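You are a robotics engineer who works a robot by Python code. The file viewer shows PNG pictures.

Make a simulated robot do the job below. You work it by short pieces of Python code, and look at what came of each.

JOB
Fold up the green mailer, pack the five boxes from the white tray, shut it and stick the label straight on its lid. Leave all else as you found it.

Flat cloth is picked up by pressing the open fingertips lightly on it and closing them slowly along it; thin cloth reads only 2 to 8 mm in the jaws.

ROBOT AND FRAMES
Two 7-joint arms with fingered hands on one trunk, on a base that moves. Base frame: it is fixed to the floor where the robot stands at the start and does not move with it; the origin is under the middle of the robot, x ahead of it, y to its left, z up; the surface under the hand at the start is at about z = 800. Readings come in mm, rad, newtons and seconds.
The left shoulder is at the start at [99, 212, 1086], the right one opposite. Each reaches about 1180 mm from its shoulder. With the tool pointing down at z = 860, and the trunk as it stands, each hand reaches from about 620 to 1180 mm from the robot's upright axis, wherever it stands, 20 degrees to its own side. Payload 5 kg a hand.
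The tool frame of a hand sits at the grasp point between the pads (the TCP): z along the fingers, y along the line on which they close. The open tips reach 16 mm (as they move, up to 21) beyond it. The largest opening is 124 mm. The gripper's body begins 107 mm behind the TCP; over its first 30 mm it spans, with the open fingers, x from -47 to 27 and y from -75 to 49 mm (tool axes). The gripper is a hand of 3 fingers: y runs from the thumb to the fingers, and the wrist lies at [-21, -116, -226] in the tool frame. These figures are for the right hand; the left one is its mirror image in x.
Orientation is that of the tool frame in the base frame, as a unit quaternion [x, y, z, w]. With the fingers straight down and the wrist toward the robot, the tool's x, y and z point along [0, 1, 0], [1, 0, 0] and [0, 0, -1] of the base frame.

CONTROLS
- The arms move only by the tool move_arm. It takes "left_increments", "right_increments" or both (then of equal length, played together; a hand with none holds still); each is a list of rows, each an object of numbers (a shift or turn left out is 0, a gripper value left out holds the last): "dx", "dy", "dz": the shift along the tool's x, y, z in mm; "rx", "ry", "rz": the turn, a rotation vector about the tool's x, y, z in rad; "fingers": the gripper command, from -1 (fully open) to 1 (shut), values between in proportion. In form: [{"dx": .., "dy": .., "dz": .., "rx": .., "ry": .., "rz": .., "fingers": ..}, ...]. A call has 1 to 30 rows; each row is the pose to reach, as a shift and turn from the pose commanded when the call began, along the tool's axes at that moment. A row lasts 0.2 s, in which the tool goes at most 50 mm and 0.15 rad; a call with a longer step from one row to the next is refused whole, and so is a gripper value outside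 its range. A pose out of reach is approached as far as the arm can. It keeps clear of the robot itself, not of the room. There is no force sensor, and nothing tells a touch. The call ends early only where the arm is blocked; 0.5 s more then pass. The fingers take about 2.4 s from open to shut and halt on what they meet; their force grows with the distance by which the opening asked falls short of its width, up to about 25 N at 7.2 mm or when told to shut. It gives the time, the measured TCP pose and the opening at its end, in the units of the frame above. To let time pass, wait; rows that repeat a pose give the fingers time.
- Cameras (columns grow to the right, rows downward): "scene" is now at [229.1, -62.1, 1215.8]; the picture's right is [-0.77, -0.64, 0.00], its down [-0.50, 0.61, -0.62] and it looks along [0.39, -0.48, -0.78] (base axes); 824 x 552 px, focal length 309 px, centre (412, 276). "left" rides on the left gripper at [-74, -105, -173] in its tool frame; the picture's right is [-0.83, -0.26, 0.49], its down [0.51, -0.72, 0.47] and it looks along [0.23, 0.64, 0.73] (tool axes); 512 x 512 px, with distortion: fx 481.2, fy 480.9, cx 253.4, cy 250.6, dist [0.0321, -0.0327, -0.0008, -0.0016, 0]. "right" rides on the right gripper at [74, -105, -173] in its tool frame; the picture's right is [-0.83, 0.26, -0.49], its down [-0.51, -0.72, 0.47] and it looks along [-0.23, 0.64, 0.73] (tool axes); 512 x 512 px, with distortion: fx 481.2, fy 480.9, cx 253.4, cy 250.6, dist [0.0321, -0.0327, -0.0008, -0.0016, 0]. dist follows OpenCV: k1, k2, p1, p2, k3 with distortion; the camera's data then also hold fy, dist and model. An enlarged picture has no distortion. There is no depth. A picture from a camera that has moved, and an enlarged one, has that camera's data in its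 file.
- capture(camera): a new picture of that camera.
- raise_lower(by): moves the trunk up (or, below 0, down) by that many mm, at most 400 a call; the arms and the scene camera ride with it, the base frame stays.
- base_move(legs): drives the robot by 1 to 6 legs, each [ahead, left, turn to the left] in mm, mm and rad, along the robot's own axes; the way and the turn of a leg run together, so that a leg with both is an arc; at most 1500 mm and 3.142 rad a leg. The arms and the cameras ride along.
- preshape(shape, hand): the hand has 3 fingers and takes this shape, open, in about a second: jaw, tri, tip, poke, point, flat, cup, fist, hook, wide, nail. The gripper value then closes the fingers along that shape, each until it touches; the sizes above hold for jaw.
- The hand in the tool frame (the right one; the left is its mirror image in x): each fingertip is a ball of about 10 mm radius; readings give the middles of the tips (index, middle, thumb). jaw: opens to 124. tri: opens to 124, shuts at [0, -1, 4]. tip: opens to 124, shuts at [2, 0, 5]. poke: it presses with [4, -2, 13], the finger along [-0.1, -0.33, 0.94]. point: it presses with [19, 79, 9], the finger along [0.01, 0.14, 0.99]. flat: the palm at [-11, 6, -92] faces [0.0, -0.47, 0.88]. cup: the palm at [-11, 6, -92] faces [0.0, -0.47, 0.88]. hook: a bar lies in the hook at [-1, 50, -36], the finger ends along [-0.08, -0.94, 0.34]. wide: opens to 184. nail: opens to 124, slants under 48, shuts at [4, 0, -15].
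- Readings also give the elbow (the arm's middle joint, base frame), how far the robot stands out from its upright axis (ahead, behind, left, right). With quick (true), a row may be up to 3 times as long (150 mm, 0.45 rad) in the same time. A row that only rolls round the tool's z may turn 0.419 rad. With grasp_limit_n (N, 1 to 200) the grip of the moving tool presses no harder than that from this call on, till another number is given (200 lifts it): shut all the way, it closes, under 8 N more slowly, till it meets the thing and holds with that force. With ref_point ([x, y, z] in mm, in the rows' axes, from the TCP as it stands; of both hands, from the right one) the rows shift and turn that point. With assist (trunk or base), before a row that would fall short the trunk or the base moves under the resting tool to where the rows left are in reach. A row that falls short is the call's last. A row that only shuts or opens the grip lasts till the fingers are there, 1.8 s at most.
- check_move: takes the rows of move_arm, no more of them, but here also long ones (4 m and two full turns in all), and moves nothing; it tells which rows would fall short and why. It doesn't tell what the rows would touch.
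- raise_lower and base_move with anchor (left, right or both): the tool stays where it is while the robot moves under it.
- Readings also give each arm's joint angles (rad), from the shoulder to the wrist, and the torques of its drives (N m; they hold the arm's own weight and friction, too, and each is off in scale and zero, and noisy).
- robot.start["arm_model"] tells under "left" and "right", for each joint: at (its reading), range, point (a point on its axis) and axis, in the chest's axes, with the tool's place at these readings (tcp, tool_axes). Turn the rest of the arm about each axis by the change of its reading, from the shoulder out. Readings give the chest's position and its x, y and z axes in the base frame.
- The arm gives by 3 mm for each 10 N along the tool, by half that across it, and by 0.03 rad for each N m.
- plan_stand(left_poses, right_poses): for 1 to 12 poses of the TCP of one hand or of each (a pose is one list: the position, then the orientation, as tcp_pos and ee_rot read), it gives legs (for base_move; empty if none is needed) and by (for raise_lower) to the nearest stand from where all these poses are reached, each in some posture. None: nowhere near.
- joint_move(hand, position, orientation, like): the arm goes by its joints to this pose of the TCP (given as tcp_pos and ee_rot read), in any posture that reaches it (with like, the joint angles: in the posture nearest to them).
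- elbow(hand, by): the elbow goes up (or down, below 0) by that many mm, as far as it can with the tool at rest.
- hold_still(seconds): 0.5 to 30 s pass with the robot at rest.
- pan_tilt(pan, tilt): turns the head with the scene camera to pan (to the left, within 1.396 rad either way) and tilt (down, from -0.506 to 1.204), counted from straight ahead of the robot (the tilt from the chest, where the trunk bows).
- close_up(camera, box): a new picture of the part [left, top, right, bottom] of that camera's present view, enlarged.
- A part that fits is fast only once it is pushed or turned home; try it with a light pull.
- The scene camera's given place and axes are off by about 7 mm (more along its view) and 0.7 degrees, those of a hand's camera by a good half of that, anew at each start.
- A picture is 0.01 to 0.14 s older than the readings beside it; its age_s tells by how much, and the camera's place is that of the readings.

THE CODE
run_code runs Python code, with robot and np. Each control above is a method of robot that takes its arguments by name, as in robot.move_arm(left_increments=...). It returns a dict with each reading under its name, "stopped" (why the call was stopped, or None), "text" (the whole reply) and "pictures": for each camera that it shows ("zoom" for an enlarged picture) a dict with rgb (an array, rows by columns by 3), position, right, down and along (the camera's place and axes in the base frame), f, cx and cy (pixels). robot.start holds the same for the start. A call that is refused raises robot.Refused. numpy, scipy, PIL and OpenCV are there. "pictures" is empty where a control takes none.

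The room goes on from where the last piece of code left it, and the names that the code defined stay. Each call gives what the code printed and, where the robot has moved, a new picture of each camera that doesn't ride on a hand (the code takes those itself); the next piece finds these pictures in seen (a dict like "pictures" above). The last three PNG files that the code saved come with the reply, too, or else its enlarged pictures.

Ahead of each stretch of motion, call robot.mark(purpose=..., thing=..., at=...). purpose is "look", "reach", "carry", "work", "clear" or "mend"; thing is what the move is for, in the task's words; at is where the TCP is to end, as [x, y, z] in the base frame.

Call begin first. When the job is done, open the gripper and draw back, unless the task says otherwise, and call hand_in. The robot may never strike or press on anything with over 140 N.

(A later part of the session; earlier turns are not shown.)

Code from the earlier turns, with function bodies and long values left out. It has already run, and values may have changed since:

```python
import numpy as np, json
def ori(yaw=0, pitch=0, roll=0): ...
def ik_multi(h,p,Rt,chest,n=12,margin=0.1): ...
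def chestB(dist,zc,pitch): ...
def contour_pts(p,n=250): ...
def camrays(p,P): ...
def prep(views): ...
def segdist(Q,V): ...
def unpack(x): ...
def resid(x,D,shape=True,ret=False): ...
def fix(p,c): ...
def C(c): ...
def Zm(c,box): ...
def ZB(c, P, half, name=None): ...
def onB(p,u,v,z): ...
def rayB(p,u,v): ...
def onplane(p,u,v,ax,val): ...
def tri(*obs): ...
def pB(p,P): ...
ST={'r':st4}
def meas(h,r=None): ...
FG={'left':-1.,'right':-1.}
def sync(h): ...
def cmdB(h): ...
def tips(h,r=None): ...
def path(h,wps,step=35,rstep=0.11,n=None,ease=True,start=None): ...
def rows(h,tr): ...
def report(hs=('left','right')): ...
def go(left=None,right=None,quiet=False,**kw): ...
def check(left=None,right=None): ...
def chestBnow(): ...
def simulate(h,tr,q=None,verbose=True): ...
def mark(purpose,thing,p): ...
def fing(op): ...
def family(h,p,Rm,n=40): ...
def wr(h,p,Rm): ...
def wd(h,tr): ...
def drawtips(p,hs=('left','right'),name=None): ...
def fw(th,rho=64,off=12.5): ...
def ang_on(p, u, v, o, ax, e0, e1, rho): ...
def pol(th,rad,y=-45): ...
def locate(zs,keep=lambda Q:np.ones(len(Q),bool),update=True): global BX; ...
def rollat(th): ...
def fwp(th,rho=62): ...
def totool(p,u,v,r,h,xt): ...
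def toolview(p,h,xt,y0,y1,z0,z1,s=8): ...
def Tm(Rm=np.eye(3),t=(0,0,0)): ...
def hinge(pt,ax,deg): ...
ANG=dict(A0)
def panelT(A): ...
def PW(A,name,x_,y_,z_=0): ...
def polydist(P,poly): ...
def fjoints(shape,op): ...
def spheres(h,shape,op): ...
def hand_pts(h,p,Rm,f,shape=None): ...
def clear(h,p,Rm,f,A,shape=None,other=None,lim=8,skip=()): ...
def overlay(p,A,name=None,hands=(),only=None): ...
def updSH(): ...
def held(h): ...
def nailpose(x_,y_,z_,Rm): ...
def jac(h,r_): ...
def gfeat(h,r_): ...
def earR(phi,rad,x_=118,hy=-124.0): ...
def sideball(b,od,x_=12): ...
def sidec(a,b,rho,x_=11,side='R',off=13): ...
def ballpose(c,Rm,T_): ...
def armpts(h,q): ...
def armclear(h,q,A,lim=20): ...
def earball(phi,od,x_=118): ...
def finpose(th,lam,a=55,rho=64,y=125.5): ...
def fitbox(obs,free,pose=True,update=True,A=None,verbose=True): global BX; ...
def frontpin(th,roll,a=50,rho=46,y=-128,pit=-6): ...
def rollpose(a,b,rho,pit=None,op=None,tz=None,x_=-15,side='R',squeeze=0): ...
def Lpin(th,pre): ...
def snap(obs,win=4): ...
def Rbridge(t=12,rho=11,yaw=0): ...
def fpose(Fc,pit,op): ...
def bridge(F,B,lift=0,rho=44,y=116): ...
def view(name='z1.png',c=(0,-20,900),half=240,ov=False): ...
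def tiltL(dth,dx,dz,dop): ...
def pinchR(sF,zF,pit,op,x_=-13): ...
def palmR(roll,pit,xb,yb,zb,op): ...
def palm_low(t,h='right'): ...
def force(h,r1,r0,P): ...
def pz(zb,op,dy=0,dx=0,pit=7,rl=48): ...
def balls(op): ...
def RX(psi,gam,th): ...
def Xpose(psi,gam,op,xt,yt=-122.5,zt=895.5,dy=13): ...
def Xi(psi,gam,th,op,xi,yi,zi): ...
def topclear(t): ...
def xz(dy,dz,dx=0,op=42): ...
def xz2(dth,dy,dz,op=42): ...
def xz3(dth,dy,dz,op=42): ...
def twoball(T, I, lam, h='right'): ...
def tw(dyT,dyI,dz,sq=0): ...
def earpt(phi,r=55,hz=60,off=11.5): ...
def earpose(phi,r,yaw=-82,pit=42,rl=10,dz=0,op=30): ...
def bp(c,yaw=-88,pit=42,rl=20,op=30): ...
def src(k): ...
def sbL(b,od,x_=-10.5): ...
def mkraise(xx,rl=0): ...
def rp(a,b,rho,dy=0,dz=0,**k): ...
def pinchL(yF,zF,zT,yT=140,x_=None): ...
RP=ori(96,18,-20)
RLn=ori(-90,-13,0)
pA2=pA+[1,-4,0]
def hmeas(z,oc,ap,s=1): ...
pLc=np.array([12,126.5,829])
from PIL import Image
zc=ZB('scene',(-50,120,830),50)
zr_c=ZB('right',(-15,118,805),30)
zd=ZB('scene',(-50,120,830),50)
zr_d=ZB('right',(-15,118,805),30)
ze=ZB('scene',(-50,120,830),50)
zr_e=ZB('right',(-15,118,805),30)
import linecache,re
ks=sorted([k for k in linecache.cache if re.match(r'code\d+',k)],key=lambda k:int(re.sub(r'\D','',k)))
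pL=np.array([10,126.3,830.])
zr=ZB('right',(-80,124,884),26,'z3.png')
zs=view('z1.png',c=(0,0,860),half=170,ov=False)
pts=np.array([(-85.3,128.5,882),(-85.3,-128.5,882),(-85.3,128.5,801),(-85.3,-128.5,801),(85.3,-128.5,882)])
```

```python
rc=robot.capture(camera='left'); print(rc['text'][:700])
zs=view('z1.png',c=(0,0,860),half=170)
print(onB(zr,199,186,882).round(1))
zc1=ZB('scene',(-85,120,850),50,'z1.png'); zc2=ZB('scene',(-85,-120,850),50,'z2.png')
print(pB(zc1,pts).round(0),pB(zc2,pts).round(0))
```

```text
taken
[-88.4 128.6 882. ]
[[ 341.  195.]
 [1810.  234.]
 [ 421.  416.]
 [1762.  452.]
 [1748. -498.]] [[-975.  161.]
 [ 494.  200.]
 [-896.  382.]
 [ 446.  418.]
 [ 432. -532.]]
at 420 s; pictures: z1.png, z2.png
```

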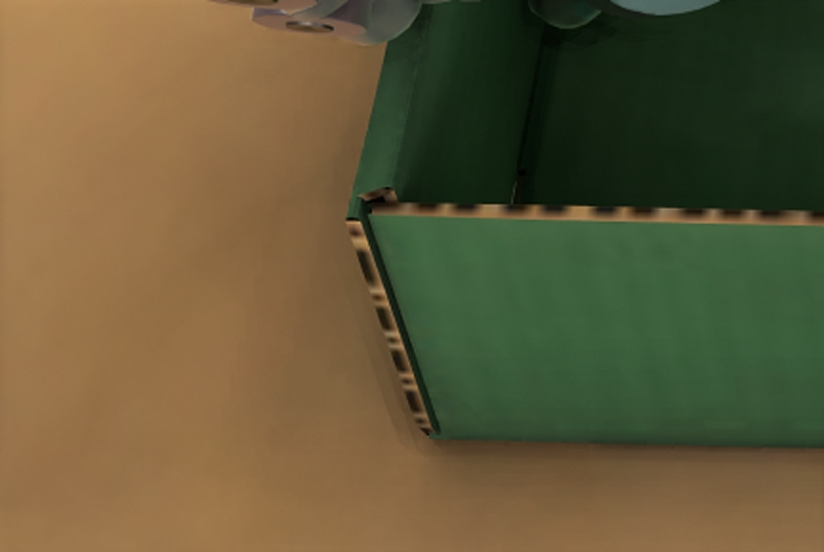

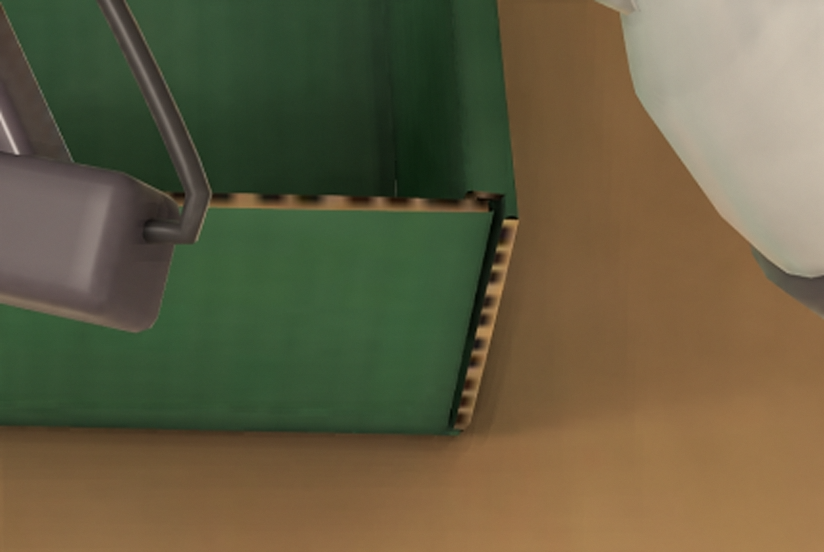

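```python
ANG.update(SL=90,IL=180,FL=90,BL=90,F=91,B=85.1)
fitbox([(zc1,'SL',(-85.3,209.5),(353,219)),(zc1,'SL',(-85.3,128.5),(428,434)),(zc2,'SR',(-85.3,-209.5),(512,219)),(zc2,'SR',(-85.3,-128.5),(461,431))],[])
print(cmdB('left')[0],cmdB('right')[0],onB(zr,199,186,882).round(1))
hR=(pA2+[-4,-2,-13],RP,1)
res=[]
qL=np.array(ST['r']['left_joint angles']); ch=chestBnow()
for yaw in range(-200,-59,20):
  for pit in (0,20,40,60):
    for rl in (-50,-35,-20,0,20,40,55):
      Rm=ori(yaw,pit,rl)
      for op in (0,60):
        b=balls(op)*[-1,1,1]; 
        for j,nm in ((0,'i'),(1,'m'),(2,'t')):
          p=np.array([98.5,113,866])-Rm@b[j]
          c=clear('left',p,Rm,fing(op),dict(ANG,B=88),other=hR,lim=30,skip=[(nm+'2','B'),(nm+'2','BL'),(nm+'2','SL'),(nm+'2','IL'),(nm+'2','sL')] +([(n+'2',k) for n in 'imt' for k in ('B','BL','SL','IL','sL')] if op==0 else []))
          m=min(list(c.values())+[30])
          if m>=4: res.append((m,yaw,pit,rl,op,nm,p.round(0),wr('left',p,Rm).round(0),min(c,key=c.get) if c else None))
res.sort(key=lambda t:-t[0])
print(len(res))
for r_ in res[:60]: print(r_)
```

```text
pose [-3.6 -2.3] 0.23 from start [ 1.  21.9] -1.03 {} res [0.5 0.6 0.6 0.5]
[ 14.12305738 128.58496275 830.        ] [-46.14008234 120.53606205 909.64468965] [-84.3 131.2 882. ]
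74
(9, -80, 0, -50, 0, 'i', array([106., 125., 863.]), array([269., 271., 992.]), 'i2-lid')
(9, -60, 0, -50, 0, 'i', array([101., 126., 863.]), array([205., 320., 992.]), 'i2-lid')
(8, -100, 0, -50, 0, 'i', array([109., 121., 863.]), array([313., 203., 992.]), 'i2-lid')
(8, -100, 0, -50, 60, 'i', array([114., 151., 863.]), array([318., 233., 992.]), 'i2-lid')
(8, -100, 20, -50, 60, 'i', array([114., 148., 849.]), array([324., 266., 931.]), 'i2-lid')
(8, -80, 0, -50, 60, 'i', array([100., 154., 863.]), array([264., 301., 992.]), 'i2-lid')
(8, -80, 0, -35, 0, 'i', array([106., 125., 865.]), array([ 231.,  264., 1038.]), 'i2-lid')
(8, -80, 20, -50, 0, 'i', array([106., 123., 859.]), array([263., 306., 941.]), 'i2-lid')
(8, -80, 20, -50, 60, 'i', array([101., 151., 849.]), array([258., 334., 931.]), 'i2-lid')
(8, -60, 0, -50, 60, 'i', array([ 86., 152., 863.]), array([190., 346., 992.]), 'i2-lid')
(8, -60, 0, -50, 60, 't', array([121.,  79., 868.]), array([225., 273., 997.]), 't2-lid')
(8, -60, 20, -50, 0, 'i', array([102., 125., 859.]), array([187., 351., 941.]), 'i2-lid')
(8, -60, 20, -50, 60, 'i', array([ 88., 149., 849.]), array([173., 375., 931.]), 'i2-lid')
(8, -60, 20, -50, 60, 't', array([120.,  82., 882.]), array([205., 308., 964.]), 't2-lid')
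(8, -60, 40, -50, 60, 't', array([116.,  89., 894.]), array([191., 331., 918.]), 't2-lid')
(8, -60, 60, -50, 60, 't', array([110.,  98., 902.]), array([187., 339., 867.]), 'i2-lid')
(7, -120, 0, -50, 60, 'i', array([126., 143., 863.]), array([346., 150., 992.]), 'i1-B')
(7, -120, 20, -50, 60, 'i', array([125., 140., 849.]), array([363., 180., 931.]), 'i2-lid')
(7, -100, 20, -50, 0, 'i', array([109., 120., 859.]), array([319., 238., 941.]), 'i2-lid')
(7, -100, 40, -50, 0, 'i', array([108., 117., 857.]), array([322., 254., 881.]), 'i2-lid')
(7, -80, 0, -50, 60, 't', array([108.,  73., 868.]), array([272., 220., 997.]), 'i2-B')
(7, -80, 0, -35, 60, 'i', array([101., 154., 865.]), array([ 225.,  294., 1038.]), 'i2-lid')
(7, -80, 20, -35, 0, 'i', array([106., 124., 862.]), array([222., 315., 985.]), 'i2-lid')
(7, -80, 40, -50, 0, 'i', array([106., 120., 857.]), array([260., 322., 881.]), 'i2-lid')
(7, -60, 0, -35, 0, 'i', array([102., 127., 865.]), array([ 171.,  300., 1038.]), 't1-WL')
(7, -60, 0, -35, 60, 'i', array([ 87., 153., 865.]), array([ 156.,  326., 1038.]), 'i2-lid')
(7, -60, 20, -35, 0, 'i', array([102., 126., 862.]), array([145., 345., 985.]), 'i2-lid')
(7, -60, 40, -50, 0, 'i', array([103., 122., 857.]), array([179., 365., 881.]), 'i2-lid')
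(6, -120, 40, -50, 0, 'i', array([109., 113., 857.]), array([357., 169., 881.]), 'i2-lid')
(6, -100, 0, -35, 60, 'i', array([115., 151., 865.]), array([ 280.,  240., 1038.]), 'i2-lid')
(6, -100, 20, -35, 60, 'i', array([114., 148., 851.]), array([288., 288., 974.]), 'i2-lid')
(6, -80, 0, -35, 60, 't', array([108.,  73., 869.]), array([ 232.,  213., 1042.]), 'i2-B')
(6, -80, 0, -20, 0, 'i', array([106., 125., 868.]), array([ 181.,  256., 1073.]), 'i1-lid')
(6, -80, 20, -35, 60, 'i', array([101., 152., 851.]), array([217., 343., 974.]), 'i2-lid')
(6, -80, 40, -35, 0, 'i', array([107., 122., 859.]), array([216., 344., 917.]), 'i2-lid')
(6, -60, 0, -50, 0, 't', array([106., 105., 868.]), array([210., 299., 997.]), 't1-WL')
(6, -60, 20, -35, 60, 'i', array([ 88., 150., 851.]), array([131., 369., 974.]), 'i2-lid')
(6, -60, 40, -35, 0, 'i', array([103., 124., 859.]), array([130., 371., 917.]), 'i2-lid')
(5, -160, 60, -20, 0, 'i', array([108., 106., 858.]), array([362.,  96., 860.]), 'i2-lid')
(5, -140, 20, -50, 60, 'i', array([132., 130., 849.]), array([370.,  85., 931.]), 'i2-lid')
(5, -140, 60, -20, 0, 'i', array([110., 110., 858.]), array([352., 187., 860.]), 'i2-lid')
(5, -120, 20, -50, 0, 'i', array([110., 116., 859.]), array([349., 155., 941.]), 'i1-B')
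(5, -120, 20, -35, 60, 'i', array([125., 141., 851.]), array([337., 213., 974.]), 'i2-lid')
(5, -120, 40, -35, 0, 'i', array([110., 115., 859.]), array([338., 214., 917.]), 'i2-lid')
(5, -120, 60, -20, 0, 'i', array([110., 114., 858.]), array([312., 270., 860.]), 'i2-lid')
(5, -100, 0, -35, 0, 'i', array([110., 121., 865.]), array([ 274.,  210., 1038.]), 'i1-B')
(5, -100, 20, -35, 0, 'i', array([109., 120., 862.]), array([283., 261., 985.]), 'i2-lid')
(5, -100, 40, -35, 0, 'i', array([109., 118., 859.]), array([288., 290., 917.]), 'i2-lid')
(5, -80, 0, -20, 60, 'i', array([101., 154., 868.]), array([ 176.,  285., 1073.]), 'i2-lid')
(5, -80, 20, -50, 60, 't', array([108.,  77., 882.]), array([265., 260., 964.]), 'i2-lid')
(5, -60, 0, -35, 60, 't', array([121.,  79., 869.]), array([ 190.,  253., 1042.]), 't2-lid')
(5, -60, 40, -35, 60, 't', array([115.,  89., 894.]), array([142., 335., 952.]), 't1-SL')
(5, -60, 60, -35, 60, 't', array([109.,  99., 903.]), array([132., 352., 889.]), 't1-SL')
(4, -200, 60, 20, 0, 'm', array([108., 127., 857.]), array([361.,  96., 866.]), 'm1-lid')
(4, -180, 40, 20, 60, 'i', array([134., 107., 846.]), array([364., 164., 939.]), 'i1-lid')
(4, -180, 60, 20, 0, 'i', array([110., 107., 861.]), array([358., 164., 870.]), 'i2-lid')
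(4, -160, 40, 0, 60, 'i', array([133., 117., 844.]), array([360., 177., 942.]), 'i1-lid')
(4, -160, 60, -20, 0, 'm', array([107., 130., 862.]), array([362., 120., 864.]), 'm1-lid')
(4, -160, 60, 0, 0, 'i', array([110., 108., 860.]), array([356., 175., 872.]), 'i2-lid')
(4, -140, 20, -35, 60, 'i', array([133., 130., 851.]), array([357., 125., 974.]), 'i1-B')
at 420 s; pictures: none, as the robot has not moved
```

```python
pA3=pA2+[0,1.5,0]
pLc2=cmdB('left')[0]; RLn2=cmdB('left')[1]
r0=ST['r']
mark('work','press the top of the left side wall down',pA3-[0,3,13])
trR=[(pA3+d,RP,1) for d in ([1,-0.5,-6],[0,-0.5,-12],[0,-1.5,-19],[0,-2.7,-27],[0.5,-4,-35],[1,-5.2,-42],[1.6,-6,-47],[1.7,-6.2,-48])]
trL=[(pLc2+np.array([3.5,0.7,-2])*k,RLn2,fing(10)) for k in (0,0,0.2,0.4,0.6,0.85,1,1)]
go(left=trL,right=trR)
print(force('right',ST['r'],r0,tips('right')[0]))
za=ZB('scene',(-50,120,830),50,'z1.png'); zr_a=ZB('right',(-15,118,805),30); zq=ZB('right',(-74,124,884),22,'z3.png')
```

```text
L tcp [ 15.1 127.  829.6] err [-2.5 -2.3  1.6] rot err [-0.001  0.005 -0.004] open 12.6 elbow [-273.  506. 1072.]
   tips [[6.8, 114.2, 822.3], [30.8, 112.5, 823.4], [15.1, 138.7, 829.9]] q [1.278, 0.813, -1.11, 1.81, -1.737, 1.293, 2.386]
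R tcp [-51.3 118.7 892.4] err [-2.8  3.4 30.8] rot err [ 0.038 -0.02  -0.004] open 0.0 elbow [-252. -471.  971.]
   tips [[-57.2, 129.5, 889.2], [-36.0, 125.2, 896.7], [-50.0, 116.1, 891.2]] q [1.089, 0.565, -1.096, 2.065, -2.14, 0.764, 2.616]
(array([ -4.2,  -3. , -62.4]), array([ 0. , -2.3,  0.7, -0. ,  0.1,  0.2, -0.2]))
at 422 s; pictures: scene, z1.png, z3.png
```

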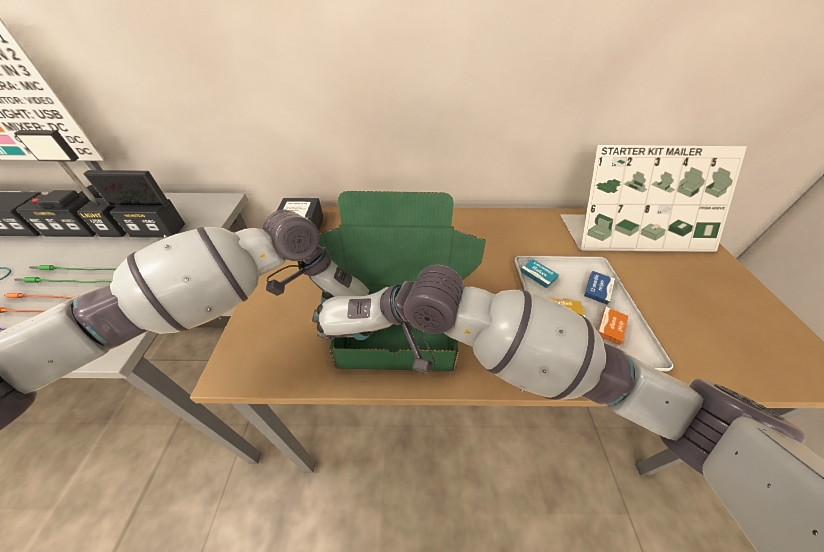

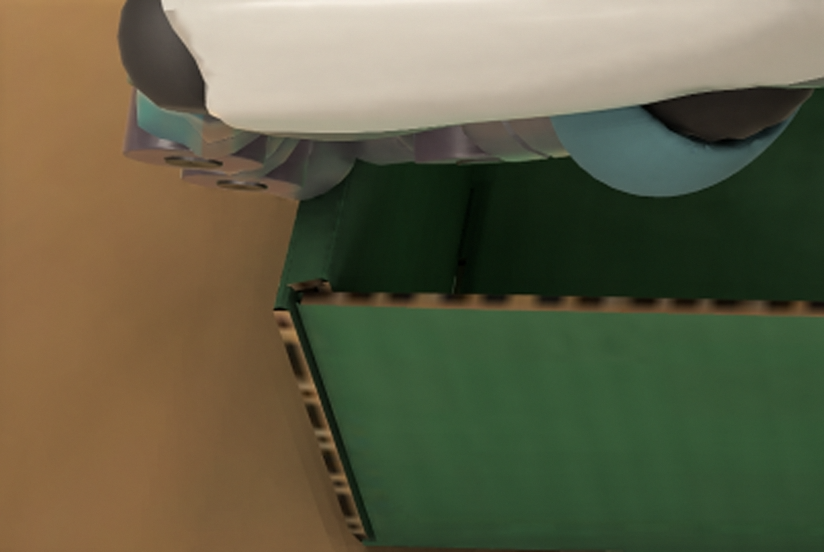

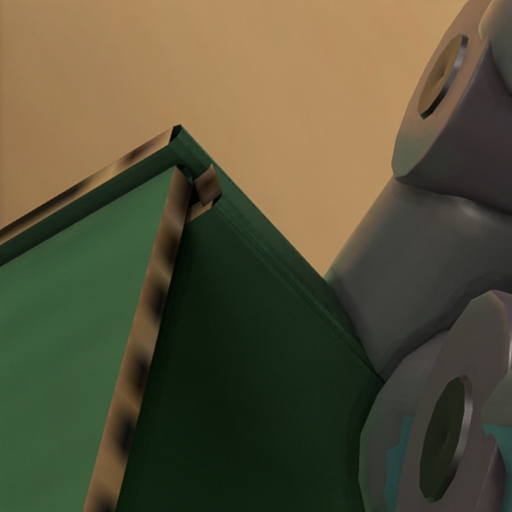

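```python
print(hmeas(zq,(176,129),(221,196)))
zq2=ZB('right',(-58,124,886),22,'z3.png')
print(pB(zq2,tips('right')).round(0))
zl=ZB('left',(-55,126,886),32,'z2.png')
Image.fromarray(np.clip(zr_a['rgb']*2.5,0,255).astype(np.uint8)).save('z1.png')
```

```text
(array([-84.9, 132.5, 882. ]), array([ 2.4, 20.5,  4.8]), np.float64(2.3))
[[303. 210.]
 [511. 360.]
 [362. 360.]]
at 422 s; pictures: z3.png, z2.png, z1.png
```

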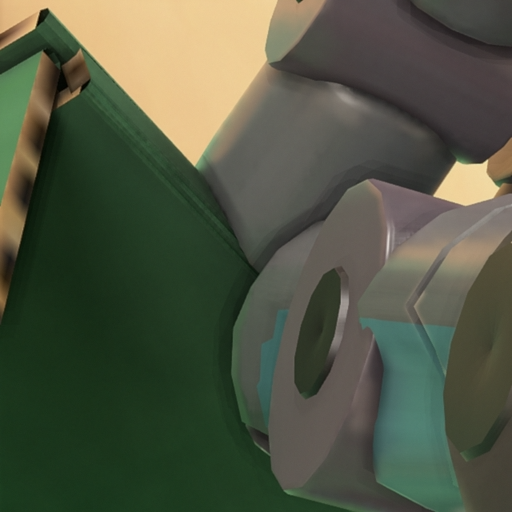

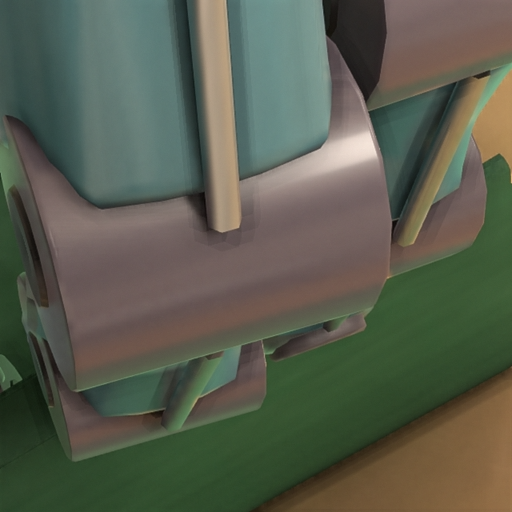

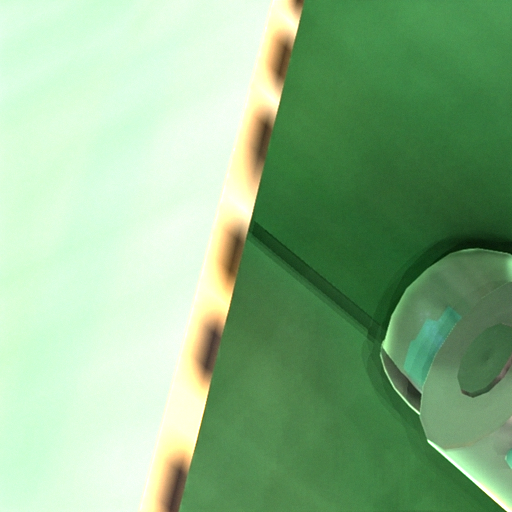

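```python
pA3=pA2+[0,-1.8,0]
mark('mend','press the top of the left side wall down',pA3-[0,3,13])
trR=[(pA3+d,RP,1) for d in ([1,-1,-32],[0,1,-16],[0,0,-6],[0,-0.5,-6],[0,-0.7,-12],[0,-1.5,-19],[0,-2.7,-27],[0.5,-4,-35],[1,-5.2,-42],[1.6,-6,-47],[1.8,-6.3,-49])]
trL=[(pLc2+np.array([3.5,0.7,-2])*k,RLn2,fing(10)) for k in (0.5,0.1,0,0,0,0.2,0.4,0.6,0.85,1,1)]
go(left=trL,right=trR)
print(force('right',ST['r'],r0,tips('right')[0]))
za=ZB('scene',(-50,120,830),50,'z1.png'); zr_a=ZB('right',(-15,118,805),30); zq=ZB('right',(-74,124,884),22,'z3.png')
```

```text
L tcp [ 13.5 130.3 828.1] err [-4.1  1.   0.1] rot err [-0.001  0.003 -0.004] open 10.0 elbow [-274.  505. 1076.]
   tips [[4.6, 117.2, 820.5], [27.9, 118.1, 820.8], [13.6, 148.1, 828.6]] q [1.276, 0.817, -1.11, 1.81, -1.738, 1.292, 2.382]
R tcp [-53.3 116.5 894.1] err [-4.8  4.6 33.5] rot err [ 0.062 -0.009 -0.002] open 0.0 elbow [-254. -478.  970.]
   tips [[-58.7, 133.7, 891.5], [-38.8, 119.9, 897.9], [-55.0, 119.2, 894.2]] q [1.079, 0.576, -1.087, 2.065, -2.107, 0.742, 2.595]
(array([  3.7,  -0.1, -63.6]), array([ 0.1, -2.7,  1.4, -1.2,  0.2,  0.2,  0.1]))
at 424 s; pictures: scene, z1.png, z3.png
```

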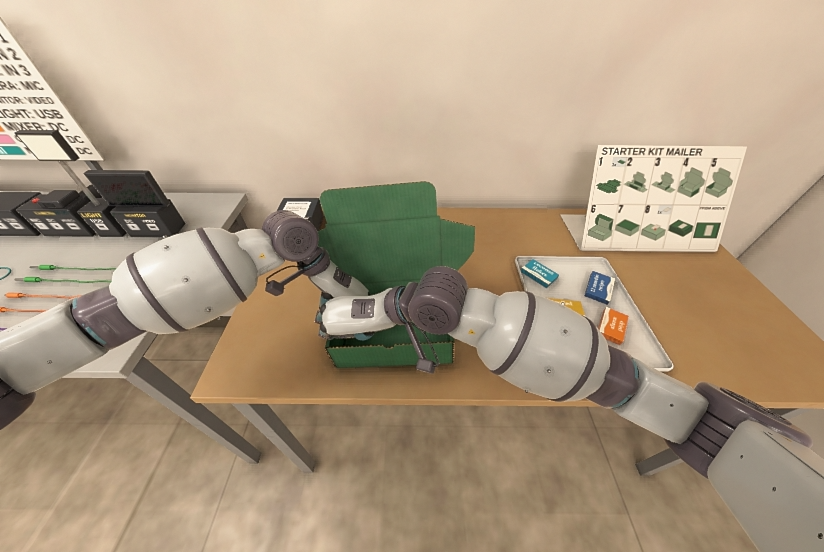

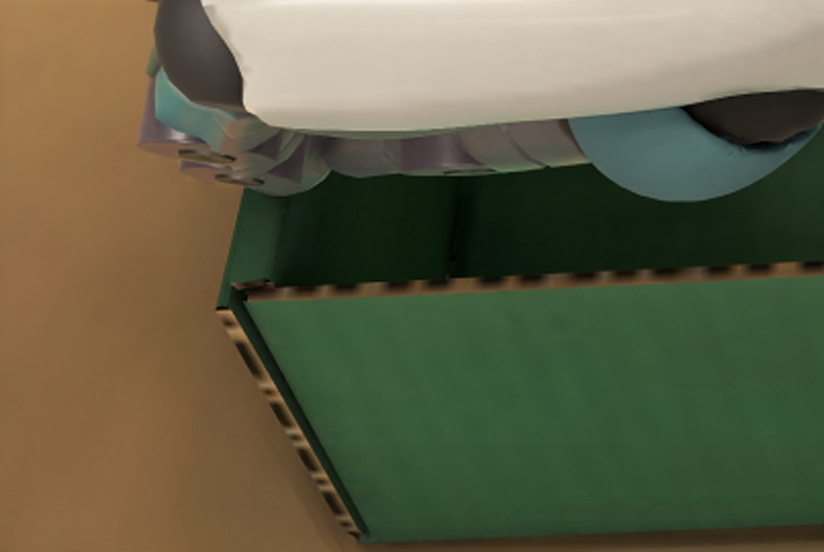

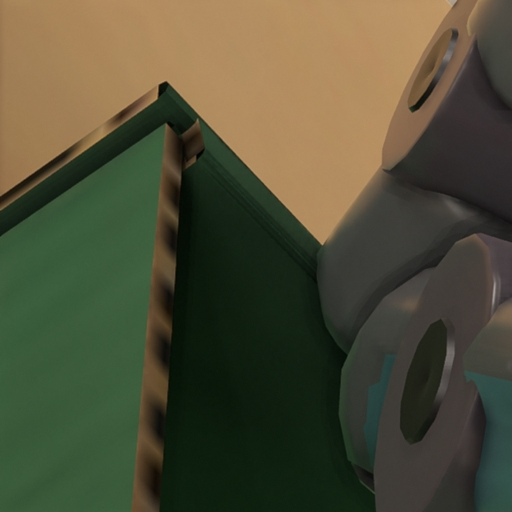

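```python
view('z1.png',c=(0,0,860),half=170)
z2=ZB('left',(84,135,882),25,'z2.png')
zr_a=ZB('right',(-25,118,805),40)
Image.fromarray(np.clip(zr_a['rgb']*2.5,0,255).astype(np.uint8)).save('z3.png')
```

```text
at 424 s; pictures: z1.png, z2.png, z3.png
```

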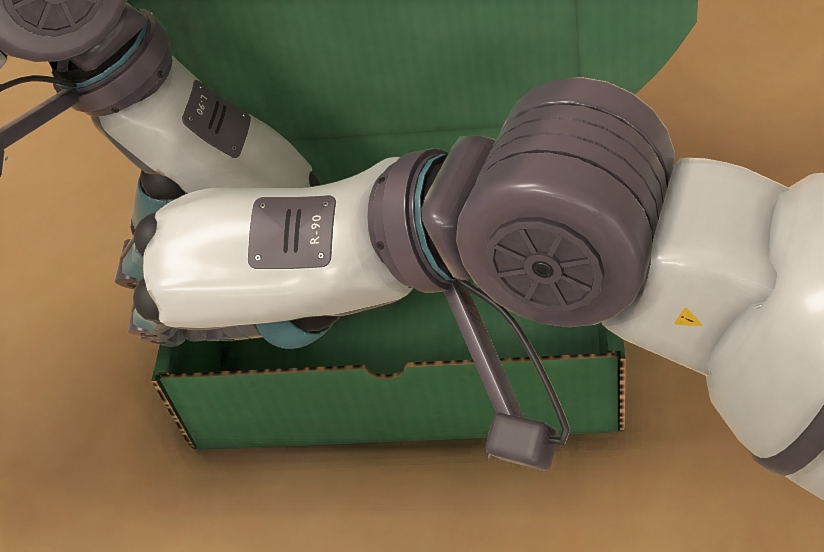

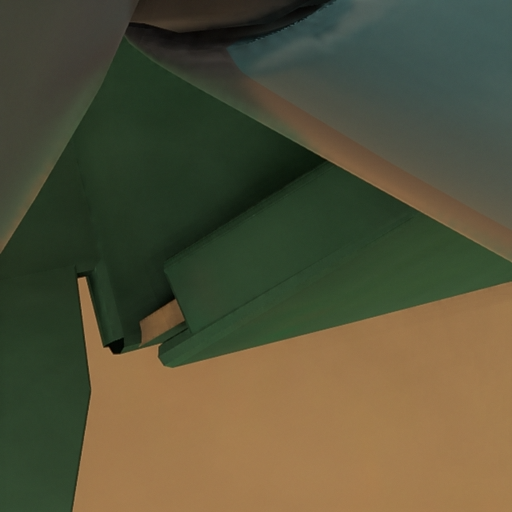

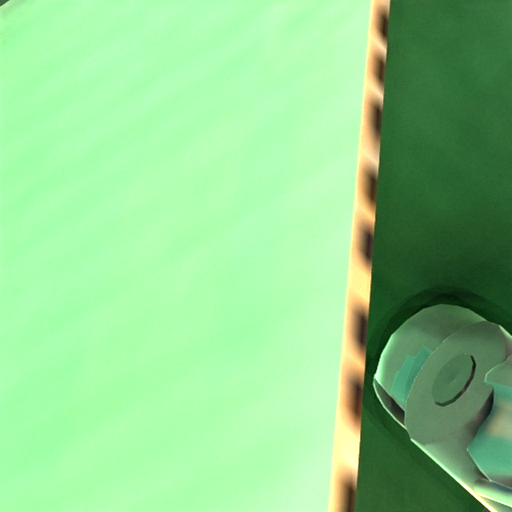

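```python
mark('mend','let the mailer lie flat again',pA3+[0,-2,-6])
trR=[(pA3+d,RP,1) for d in ([1,-8,-42],[0.5,-8,-33],[0,-6,-23],[0,-3,-14],[0,-2,-6])]
trL=[(pLc2+np.array([3.5,0.7,-2])*k+[0,-1,0],RLn2,fing(10)) for k in (0.85,0.6,0.3,0.1,0)]
go(left=trL,right=trR)
zs=view('z1.png',c=(0,0,860),half=170)
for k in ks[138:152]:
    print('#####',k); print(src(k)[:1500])
```

```text
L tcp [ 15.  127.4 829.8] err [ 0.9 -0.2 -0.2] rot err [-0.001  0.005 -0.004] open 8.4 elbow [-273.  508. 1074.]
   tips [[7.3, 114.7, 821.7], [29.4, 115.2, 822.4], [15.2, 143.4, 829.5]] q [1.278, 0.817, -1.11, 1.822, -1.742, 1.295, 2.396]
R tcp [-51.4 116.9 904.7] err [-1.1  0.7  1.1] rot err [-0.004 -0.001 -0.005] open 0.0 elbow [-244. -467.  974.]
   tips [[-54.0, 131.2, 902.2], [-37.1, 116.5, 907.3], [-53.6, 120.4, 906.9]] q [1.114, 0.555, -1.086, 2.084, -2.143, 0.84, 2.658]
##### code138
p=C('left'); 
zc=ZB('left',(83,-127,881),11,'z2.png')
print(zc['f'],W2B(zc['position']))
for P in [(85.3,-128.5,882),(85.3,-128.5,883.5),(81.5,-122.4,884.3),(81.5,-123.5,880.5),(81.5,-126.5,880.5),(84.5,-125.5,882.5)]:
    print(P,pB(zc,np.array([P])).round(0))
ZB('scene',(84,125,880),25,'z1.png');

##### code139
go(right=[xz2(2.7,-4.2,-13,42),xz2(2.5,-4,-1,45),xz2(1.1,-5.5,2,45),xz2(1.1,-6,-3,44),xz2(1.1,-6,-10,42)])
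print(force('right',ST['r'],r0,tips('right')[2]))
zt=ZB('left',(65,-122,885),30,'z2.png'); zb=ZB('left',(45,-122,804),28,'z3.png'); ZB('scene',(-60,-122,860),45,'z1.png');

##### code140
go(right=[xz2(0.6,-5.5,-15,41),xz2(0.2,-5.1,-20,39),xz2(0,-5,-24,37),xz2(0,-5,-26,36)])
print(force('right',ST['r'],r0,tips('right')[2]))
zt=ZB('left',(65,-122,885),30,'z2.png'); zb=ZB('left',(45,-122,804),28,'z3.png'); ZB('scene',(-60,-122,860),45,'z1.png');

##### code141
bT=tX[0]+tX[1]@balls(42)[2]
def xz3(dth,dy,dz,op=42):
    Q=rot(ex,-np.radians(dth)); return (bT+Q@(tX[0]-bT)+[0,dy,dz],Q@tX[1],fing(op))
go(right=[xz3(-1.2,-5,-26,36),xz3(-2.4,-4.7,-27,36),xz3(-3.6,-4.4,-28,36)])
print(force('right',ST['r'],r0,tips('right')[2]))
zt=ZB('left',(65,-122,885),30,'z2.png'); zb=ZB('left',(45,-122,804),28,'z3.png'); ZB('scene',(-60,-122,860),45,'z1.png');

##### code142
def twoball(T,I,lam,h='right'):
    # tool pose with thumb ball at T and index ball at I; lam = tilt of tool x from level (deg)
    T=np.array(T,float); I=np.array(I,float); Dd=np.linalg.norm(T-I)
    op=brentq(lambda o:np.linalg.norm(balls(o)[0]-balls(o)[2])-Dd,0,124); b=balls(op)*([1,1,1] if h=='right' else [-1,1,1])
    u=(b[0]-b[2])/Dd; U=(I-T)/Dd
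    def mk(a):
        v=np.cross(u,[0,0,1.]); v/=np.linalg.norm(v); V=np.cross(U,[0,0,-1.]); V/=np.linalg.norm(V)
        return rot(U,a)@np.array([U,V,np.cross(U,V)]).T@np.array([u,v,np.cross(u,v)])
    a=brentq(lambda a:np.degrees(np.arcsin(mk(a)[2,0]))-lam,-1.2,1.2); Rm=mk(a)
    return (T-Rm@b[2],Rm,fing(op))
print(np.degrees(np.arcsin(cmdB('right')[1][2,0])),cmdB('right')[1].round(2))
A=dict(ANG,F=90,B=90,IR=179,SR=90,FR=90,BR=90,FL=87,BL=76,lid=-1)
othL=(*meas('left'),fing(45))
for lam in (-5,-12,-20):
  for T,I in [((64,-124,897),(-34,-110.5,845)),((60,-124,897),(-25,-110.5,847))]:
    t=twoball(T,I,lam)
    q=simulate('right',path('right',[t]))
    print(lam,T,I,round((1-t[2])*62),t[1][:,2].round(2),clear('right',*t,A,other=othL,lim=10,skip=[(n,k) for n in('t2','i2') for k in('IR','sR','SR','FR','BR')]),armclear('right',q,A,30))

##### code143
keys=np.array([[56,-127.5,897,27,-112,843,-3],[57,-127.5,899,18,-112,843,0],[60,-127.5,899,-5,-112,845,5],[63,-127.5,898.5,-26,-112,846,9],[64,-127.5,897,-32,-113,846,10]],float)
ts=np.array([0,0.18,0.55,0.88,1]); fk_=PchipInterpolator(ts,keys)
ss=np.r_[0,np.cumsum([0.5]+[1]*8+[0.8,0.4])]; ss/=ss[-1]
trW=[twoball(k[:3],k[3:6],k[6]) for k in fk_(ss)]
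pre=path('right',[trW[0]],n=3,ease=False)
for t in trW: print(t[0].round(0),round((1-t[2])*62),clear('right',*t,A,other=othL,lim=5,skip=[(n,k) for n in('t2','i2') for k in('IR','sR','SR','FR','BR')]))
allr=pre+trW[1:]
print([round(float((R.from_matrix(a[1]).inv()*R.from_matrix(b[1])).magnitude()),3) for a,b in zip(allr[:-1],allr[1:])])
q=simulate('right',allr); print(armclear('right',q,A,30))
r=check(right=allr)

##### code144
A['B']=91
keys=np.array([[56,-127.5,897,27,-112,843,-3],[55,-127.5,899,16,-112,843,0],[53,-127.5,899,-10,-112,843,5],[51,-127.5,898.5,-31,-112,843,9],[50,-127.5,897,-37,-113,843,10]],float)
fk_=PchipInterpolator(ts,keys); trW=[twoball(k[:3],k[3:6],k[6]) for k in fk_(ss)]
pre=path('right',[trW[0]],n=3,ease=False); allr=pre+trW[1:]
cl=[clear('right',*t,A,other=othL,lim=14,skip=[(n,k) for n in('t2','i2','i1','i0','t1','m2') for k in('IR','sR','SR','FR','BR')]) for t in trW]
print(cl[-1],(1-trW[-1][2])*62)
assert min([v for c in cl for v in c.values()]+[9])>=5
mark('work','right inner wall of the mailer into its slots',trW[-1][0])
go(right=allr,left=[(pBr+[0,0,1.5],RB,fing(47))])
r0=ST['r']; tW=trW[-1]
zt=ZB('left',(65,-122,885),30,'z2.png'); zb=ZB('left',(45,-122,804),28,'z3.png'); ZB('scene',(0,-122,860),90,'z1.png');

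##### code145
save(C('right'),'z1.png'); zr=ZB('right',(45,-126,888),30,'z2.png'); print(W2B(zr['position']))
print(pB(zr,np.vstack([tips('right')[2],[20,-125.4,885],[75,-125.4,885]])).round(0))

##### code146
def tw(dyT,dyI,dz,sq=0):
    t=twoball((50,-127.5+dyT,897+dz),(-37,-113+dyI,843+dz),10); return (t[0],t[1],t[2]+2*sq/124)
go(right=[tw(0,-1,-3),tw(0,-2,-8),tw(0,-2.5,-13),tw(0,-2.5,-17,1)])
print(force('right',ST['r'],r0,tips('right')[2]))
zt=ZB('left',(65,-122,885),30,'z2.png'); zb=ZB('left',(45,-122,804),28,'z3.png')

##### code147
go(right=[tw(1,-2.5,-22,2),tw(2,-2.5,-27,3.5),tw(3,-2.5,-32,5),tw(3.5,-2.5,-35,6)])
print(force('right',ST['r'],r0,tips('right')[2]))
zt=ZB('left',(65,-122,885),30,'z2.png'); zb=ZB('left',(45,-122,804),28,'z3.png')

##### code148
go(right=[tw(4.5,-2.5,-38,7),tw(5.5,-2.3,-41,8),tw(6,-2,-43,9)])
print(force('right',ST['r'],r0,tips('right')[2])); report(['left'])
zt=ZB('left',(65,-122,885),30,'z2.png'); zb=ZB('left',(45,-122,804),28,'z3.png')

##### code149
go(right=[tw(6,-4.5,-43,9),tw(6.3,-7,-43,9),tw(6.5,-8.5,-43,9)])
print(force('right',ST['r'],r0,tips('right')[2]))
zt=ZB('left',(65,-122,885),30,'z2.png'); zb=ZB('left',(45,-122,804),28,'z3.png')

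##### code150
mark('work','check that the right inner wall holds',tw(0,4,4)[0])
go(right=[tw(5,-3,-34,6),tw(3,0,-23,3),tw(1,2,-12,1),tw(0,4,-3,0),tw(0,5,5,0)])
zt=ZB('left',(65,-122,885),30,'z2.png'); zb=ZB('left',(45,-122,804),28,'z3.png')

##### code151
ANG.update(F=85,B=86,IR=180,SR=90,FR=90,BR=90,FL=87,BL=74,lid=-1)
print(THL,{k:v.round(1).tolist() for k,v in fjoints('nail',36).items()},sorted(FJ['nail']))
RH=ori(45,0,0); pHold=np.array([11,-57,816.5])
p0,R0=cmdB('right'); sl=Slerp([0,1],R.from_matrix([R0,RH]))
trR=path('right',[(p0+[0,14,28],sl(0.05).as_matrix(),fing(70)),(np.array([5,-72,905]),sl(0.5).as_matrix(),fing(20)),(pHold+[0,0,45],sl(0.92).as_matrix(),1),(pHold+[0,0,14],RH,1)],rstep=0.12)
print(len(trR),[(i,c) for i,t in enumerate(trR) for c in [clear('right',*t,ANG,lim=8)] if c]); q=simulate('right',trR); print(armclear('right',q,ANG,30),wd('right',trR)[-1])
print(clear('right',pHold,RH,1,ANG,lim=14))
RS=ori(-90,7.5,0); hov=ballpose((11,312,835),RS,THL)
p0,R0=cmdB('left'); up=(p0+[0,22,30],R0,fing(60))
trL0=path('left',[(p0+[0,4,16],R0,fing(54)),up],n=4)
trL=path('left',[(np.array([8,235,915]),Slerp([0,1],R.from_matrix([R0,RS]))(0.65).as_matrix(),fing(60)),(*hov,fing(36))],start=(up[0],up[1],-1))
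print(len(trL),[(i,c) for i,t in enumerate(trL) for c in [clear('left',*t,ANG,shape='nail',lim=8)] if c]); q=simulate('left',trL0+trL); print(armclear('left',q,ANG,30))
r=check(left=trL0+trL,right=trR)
at 426 s; pictures: scene, z1.png
```

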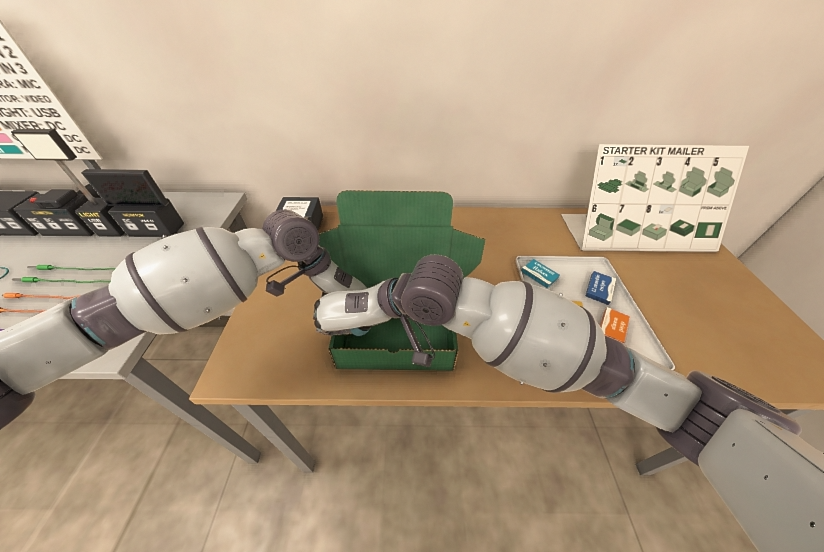

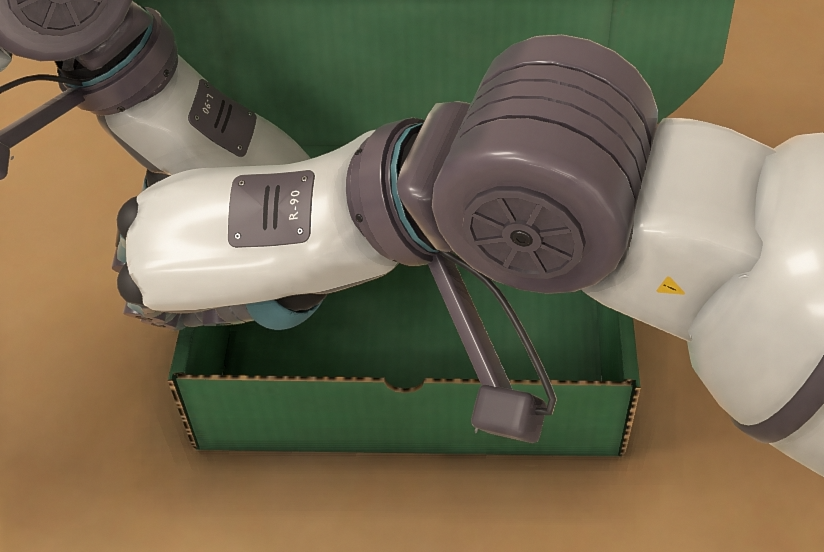

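```python
zc1=ZB('scene',(-85,120,850),50,'z1.png'); zq=ZB('right',(-74,124,884),22,'z3.png'); z2=ZB('left',(84,127,882),25,'z2.png')
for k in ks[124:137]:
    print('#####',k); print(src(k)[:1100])
```

```text
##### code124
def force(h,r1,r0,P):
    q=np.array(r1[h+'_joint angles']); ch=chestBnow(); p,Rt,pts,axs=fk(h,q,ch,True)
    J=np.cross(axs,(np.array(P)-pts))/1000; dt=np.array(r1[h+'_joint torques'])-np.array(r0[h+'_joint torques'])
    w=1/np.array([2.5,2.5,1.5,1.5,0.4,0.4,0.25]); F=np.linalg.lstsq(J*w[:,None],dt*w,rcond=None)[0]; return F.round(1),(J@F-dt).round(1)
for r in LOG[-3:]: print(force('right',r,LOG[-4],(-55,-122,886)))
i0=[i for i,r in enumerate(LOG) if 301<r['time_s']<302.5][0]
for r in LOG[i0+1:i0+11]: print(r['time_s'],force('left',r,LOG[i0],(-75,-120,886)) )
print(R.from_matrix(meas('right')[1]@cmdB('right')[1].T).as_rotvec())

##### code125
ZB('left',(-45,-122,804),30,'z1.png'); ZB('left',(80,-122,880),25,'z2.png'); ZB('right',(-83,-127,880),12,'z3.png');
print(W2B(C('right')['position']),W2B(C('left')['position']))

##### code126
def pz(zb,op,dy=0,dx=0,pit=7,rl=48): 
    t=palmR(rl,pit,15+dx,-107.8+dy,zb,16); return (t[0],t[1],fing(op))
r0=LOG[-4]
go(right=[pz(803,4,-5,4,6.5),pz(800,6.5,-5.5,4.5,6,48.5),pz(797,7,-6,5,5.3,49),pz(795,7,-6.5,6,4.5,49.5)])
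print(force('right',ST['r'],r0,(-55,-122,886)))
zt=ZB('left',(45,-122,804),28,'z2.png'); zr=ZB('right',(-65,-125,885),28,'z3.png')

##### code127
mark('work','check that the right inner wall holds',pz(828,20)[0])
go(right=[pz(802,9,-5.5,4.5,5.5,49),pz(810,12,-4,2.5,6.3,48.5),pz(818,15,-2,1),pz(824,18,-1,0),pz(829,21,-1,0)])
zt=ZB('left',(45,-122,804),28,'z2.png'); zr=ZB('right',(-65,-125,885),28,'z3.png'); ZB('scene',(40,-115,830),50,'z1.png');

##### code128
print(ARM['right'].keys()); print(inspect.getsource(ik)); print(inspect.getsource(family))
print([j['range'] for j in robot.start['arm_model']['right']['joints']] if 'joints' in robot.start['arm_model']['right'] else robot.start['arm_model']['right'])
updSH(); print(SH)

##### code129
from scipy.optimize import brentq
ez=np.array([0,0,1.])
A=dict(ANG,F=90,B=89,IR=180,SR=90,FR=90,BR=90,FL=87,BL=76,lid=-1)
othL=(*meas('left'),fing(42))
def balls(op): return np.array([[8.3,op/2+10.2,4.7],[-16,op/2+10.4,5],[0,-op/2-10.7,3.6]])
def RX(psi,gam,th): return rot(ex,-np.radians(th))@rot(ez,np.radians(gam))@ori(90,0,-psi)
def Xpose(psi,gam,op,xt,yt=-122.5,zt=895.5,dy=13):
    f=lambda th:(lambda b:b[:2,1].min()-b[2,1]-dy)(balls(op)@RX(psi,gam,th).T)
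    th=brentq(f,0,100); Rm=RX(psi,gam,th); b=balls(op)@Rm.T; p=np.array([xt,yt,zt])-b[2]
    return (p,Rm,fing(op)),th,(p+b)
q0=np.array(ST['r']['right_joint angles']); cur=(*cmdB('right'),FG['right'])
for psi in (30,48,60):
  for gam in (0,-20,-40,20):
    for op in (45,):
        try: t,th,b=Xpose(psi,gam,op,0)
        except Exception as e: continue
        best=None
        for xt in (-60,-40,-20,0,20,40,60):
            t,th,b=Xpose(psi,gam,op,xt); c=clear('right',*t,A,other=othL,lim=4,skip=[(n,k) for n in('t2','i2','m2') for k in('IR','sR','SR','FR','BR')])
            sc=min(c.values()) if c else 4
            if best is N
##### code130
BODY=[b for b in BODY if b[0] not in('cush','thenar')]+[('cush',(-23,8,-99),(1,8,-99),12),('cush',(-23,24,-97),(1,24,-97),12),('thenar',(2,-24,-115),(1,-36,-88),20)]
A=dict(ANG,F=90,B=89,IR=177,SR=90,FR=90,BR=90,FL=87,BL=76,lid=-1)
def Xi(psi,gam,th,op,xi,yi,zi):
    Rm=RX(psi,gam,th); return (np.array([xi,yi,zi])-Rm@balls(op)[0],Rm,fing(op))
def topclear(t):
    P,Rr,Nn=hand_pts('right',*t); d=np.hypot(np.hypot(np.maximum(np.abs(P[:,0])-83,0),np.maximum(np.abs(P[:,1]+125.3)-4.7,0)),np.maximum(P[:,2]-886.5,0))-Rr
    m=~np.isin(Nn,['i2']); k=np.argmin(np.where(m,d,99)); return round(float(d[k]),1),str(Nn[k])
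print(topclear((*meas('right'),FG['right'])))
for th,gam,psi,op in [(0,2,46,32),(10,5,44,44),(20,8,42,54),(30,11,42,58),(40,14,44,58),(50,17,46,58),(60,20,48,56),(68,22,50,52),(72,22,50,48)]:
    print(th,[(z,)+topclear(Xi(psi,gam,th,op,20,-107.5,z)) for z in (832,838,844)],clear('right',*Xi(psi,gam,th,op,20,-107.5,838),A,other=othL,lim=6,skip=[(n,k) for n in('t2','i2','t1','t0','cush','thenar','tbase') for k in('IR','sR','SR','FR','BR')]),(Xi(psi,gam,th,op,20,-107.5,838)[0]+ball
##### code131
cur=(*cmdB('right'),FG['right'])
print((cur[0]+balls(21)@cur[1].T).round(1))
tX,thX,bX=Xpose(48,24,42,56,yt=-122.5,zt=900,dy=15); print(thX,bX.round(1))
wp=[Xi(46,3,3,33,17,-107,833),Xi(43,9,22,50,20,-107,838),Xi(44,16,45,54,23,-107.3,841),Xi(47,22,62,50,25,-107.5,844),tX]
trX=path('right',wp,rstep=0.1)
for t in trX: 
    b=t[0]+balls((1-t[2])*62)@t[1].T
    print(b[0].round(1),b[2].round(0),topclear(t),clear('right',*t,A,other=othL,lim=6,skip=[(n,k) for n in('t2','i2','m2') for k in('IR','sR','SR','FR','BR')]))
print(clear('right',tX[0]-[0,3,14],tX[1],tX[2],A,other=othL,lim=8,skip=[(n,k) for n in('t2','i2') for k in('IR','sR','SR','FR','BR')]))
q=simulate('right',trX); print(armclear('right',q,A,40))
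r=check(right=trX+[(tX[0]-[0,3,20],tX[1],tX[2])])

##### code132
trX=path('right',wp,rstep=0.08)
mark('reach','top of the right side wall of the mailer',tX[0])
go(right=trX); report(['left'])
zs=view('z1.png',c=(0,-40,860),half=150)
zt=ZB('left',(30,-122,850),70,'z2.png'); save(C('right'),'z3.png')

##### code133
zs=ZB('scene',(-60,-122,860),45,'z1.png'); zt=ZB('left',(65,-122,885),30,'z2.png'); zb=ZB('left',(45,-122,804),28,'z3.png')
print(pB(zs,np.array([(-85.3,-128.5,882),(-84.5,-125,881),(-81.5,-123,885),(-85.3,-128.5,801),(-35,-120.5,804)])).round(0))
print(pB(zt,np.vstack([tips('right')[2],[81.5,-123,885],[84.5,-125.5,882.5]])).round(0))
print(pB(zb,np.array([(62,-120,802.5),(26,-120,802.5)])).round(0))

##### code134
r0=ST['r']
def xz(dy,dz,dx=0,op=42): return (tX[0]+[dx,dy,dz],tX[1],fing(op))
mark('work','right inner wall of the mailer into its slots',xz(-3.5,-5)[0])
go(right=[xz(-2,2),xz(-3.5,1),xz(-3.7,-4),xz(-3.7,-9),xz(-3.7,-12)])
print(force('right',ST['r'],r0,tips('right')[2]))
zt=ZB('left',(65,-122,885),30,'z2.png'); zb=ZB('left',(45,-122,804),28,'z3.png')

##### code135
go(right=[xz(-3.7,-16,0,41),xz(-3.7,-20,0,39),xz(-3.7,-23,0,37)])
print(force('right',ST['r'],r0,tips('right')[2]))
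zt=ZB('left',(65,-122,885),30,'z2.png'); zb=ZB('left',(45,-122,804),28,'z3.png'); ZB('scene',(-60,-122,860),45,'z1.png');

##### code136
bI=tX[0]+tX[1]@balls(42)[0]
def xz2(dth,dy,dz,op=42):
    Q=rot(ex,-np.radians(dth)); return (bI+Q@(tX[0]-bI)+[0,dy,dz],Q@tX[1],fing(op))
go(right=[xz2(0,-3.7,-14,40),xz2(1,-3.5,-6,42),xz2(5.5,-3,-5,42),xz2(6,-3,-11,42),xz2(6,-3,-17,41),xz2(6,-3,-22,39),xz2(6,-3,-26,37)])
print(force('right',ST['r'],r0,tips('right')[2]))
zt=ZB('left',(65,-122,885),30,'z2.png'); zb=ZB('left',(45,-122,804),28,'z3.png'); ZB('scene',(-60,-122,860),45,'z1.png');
at 426 s; pictures: z1.png, z3.png, z2.png
```

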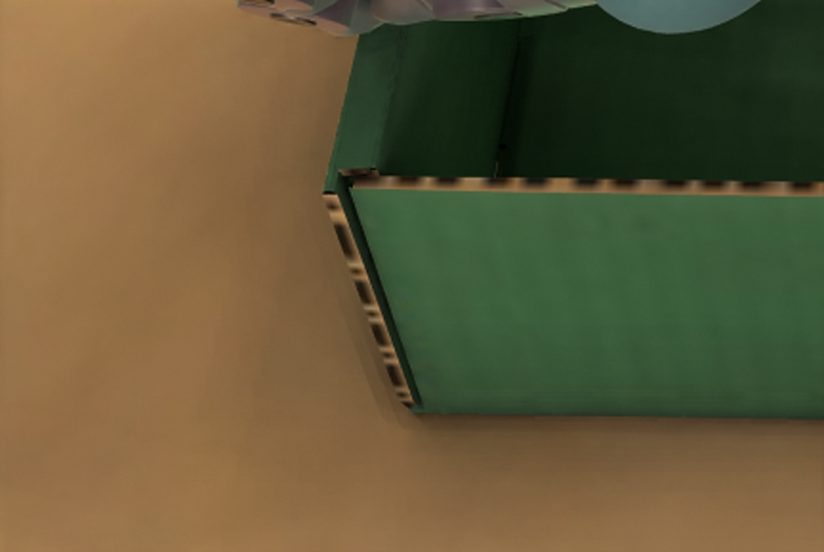

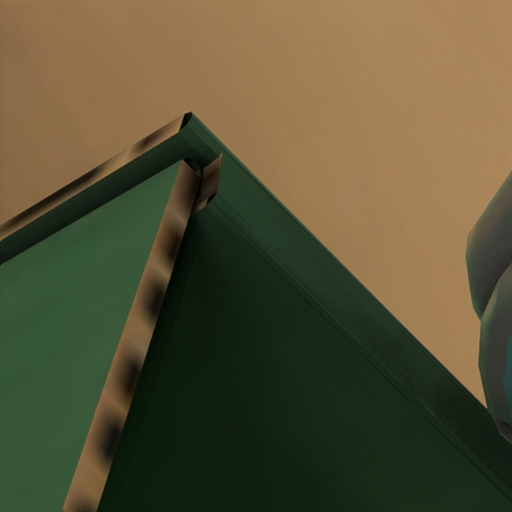

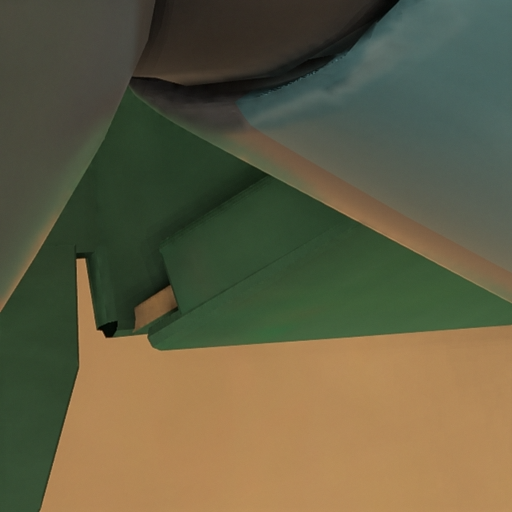

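```python
pL=cmdB('left')[0]
mark('clear','inner left wall of the green mailer',pL+[0,0,4])
go(left=[(pL+[0,0,1],RLn2,fing(18)),(pL+[0,0,3],RLn2,fing(28)),(pL+[0,0,4],RLn2,fing(28))])
zc2=ZB('scene',(-85,120,850),50)
Image.fromarray(np.hstack([zc1['rgb'],zc2['rgb']])).save('z1.png')
zr_e=ZB('right',(-15,118,805),30)
Image.fromarray(np.clip(zr_e['rgb']*2.5,0,255).astype(np.uint8)).save('z3.png')
```

```text
L tcp [ 13.9 127.  832.7] err [-0.3 -0.5 -1.3] rot err [-0.002  0.007 -0.002] open 23.8 elbow [-274.  507. 1072.]
   tips [[5.5, 105.3, 822.4], [28.0, 106.9, 824.3], [13.9, 150.8, 834.4]] q [1.281, 0.819, -1.107, 1.826, -1.74, 1.3, 2.398]
at 428 s; pictures: scene, z1.png, z3.png
```

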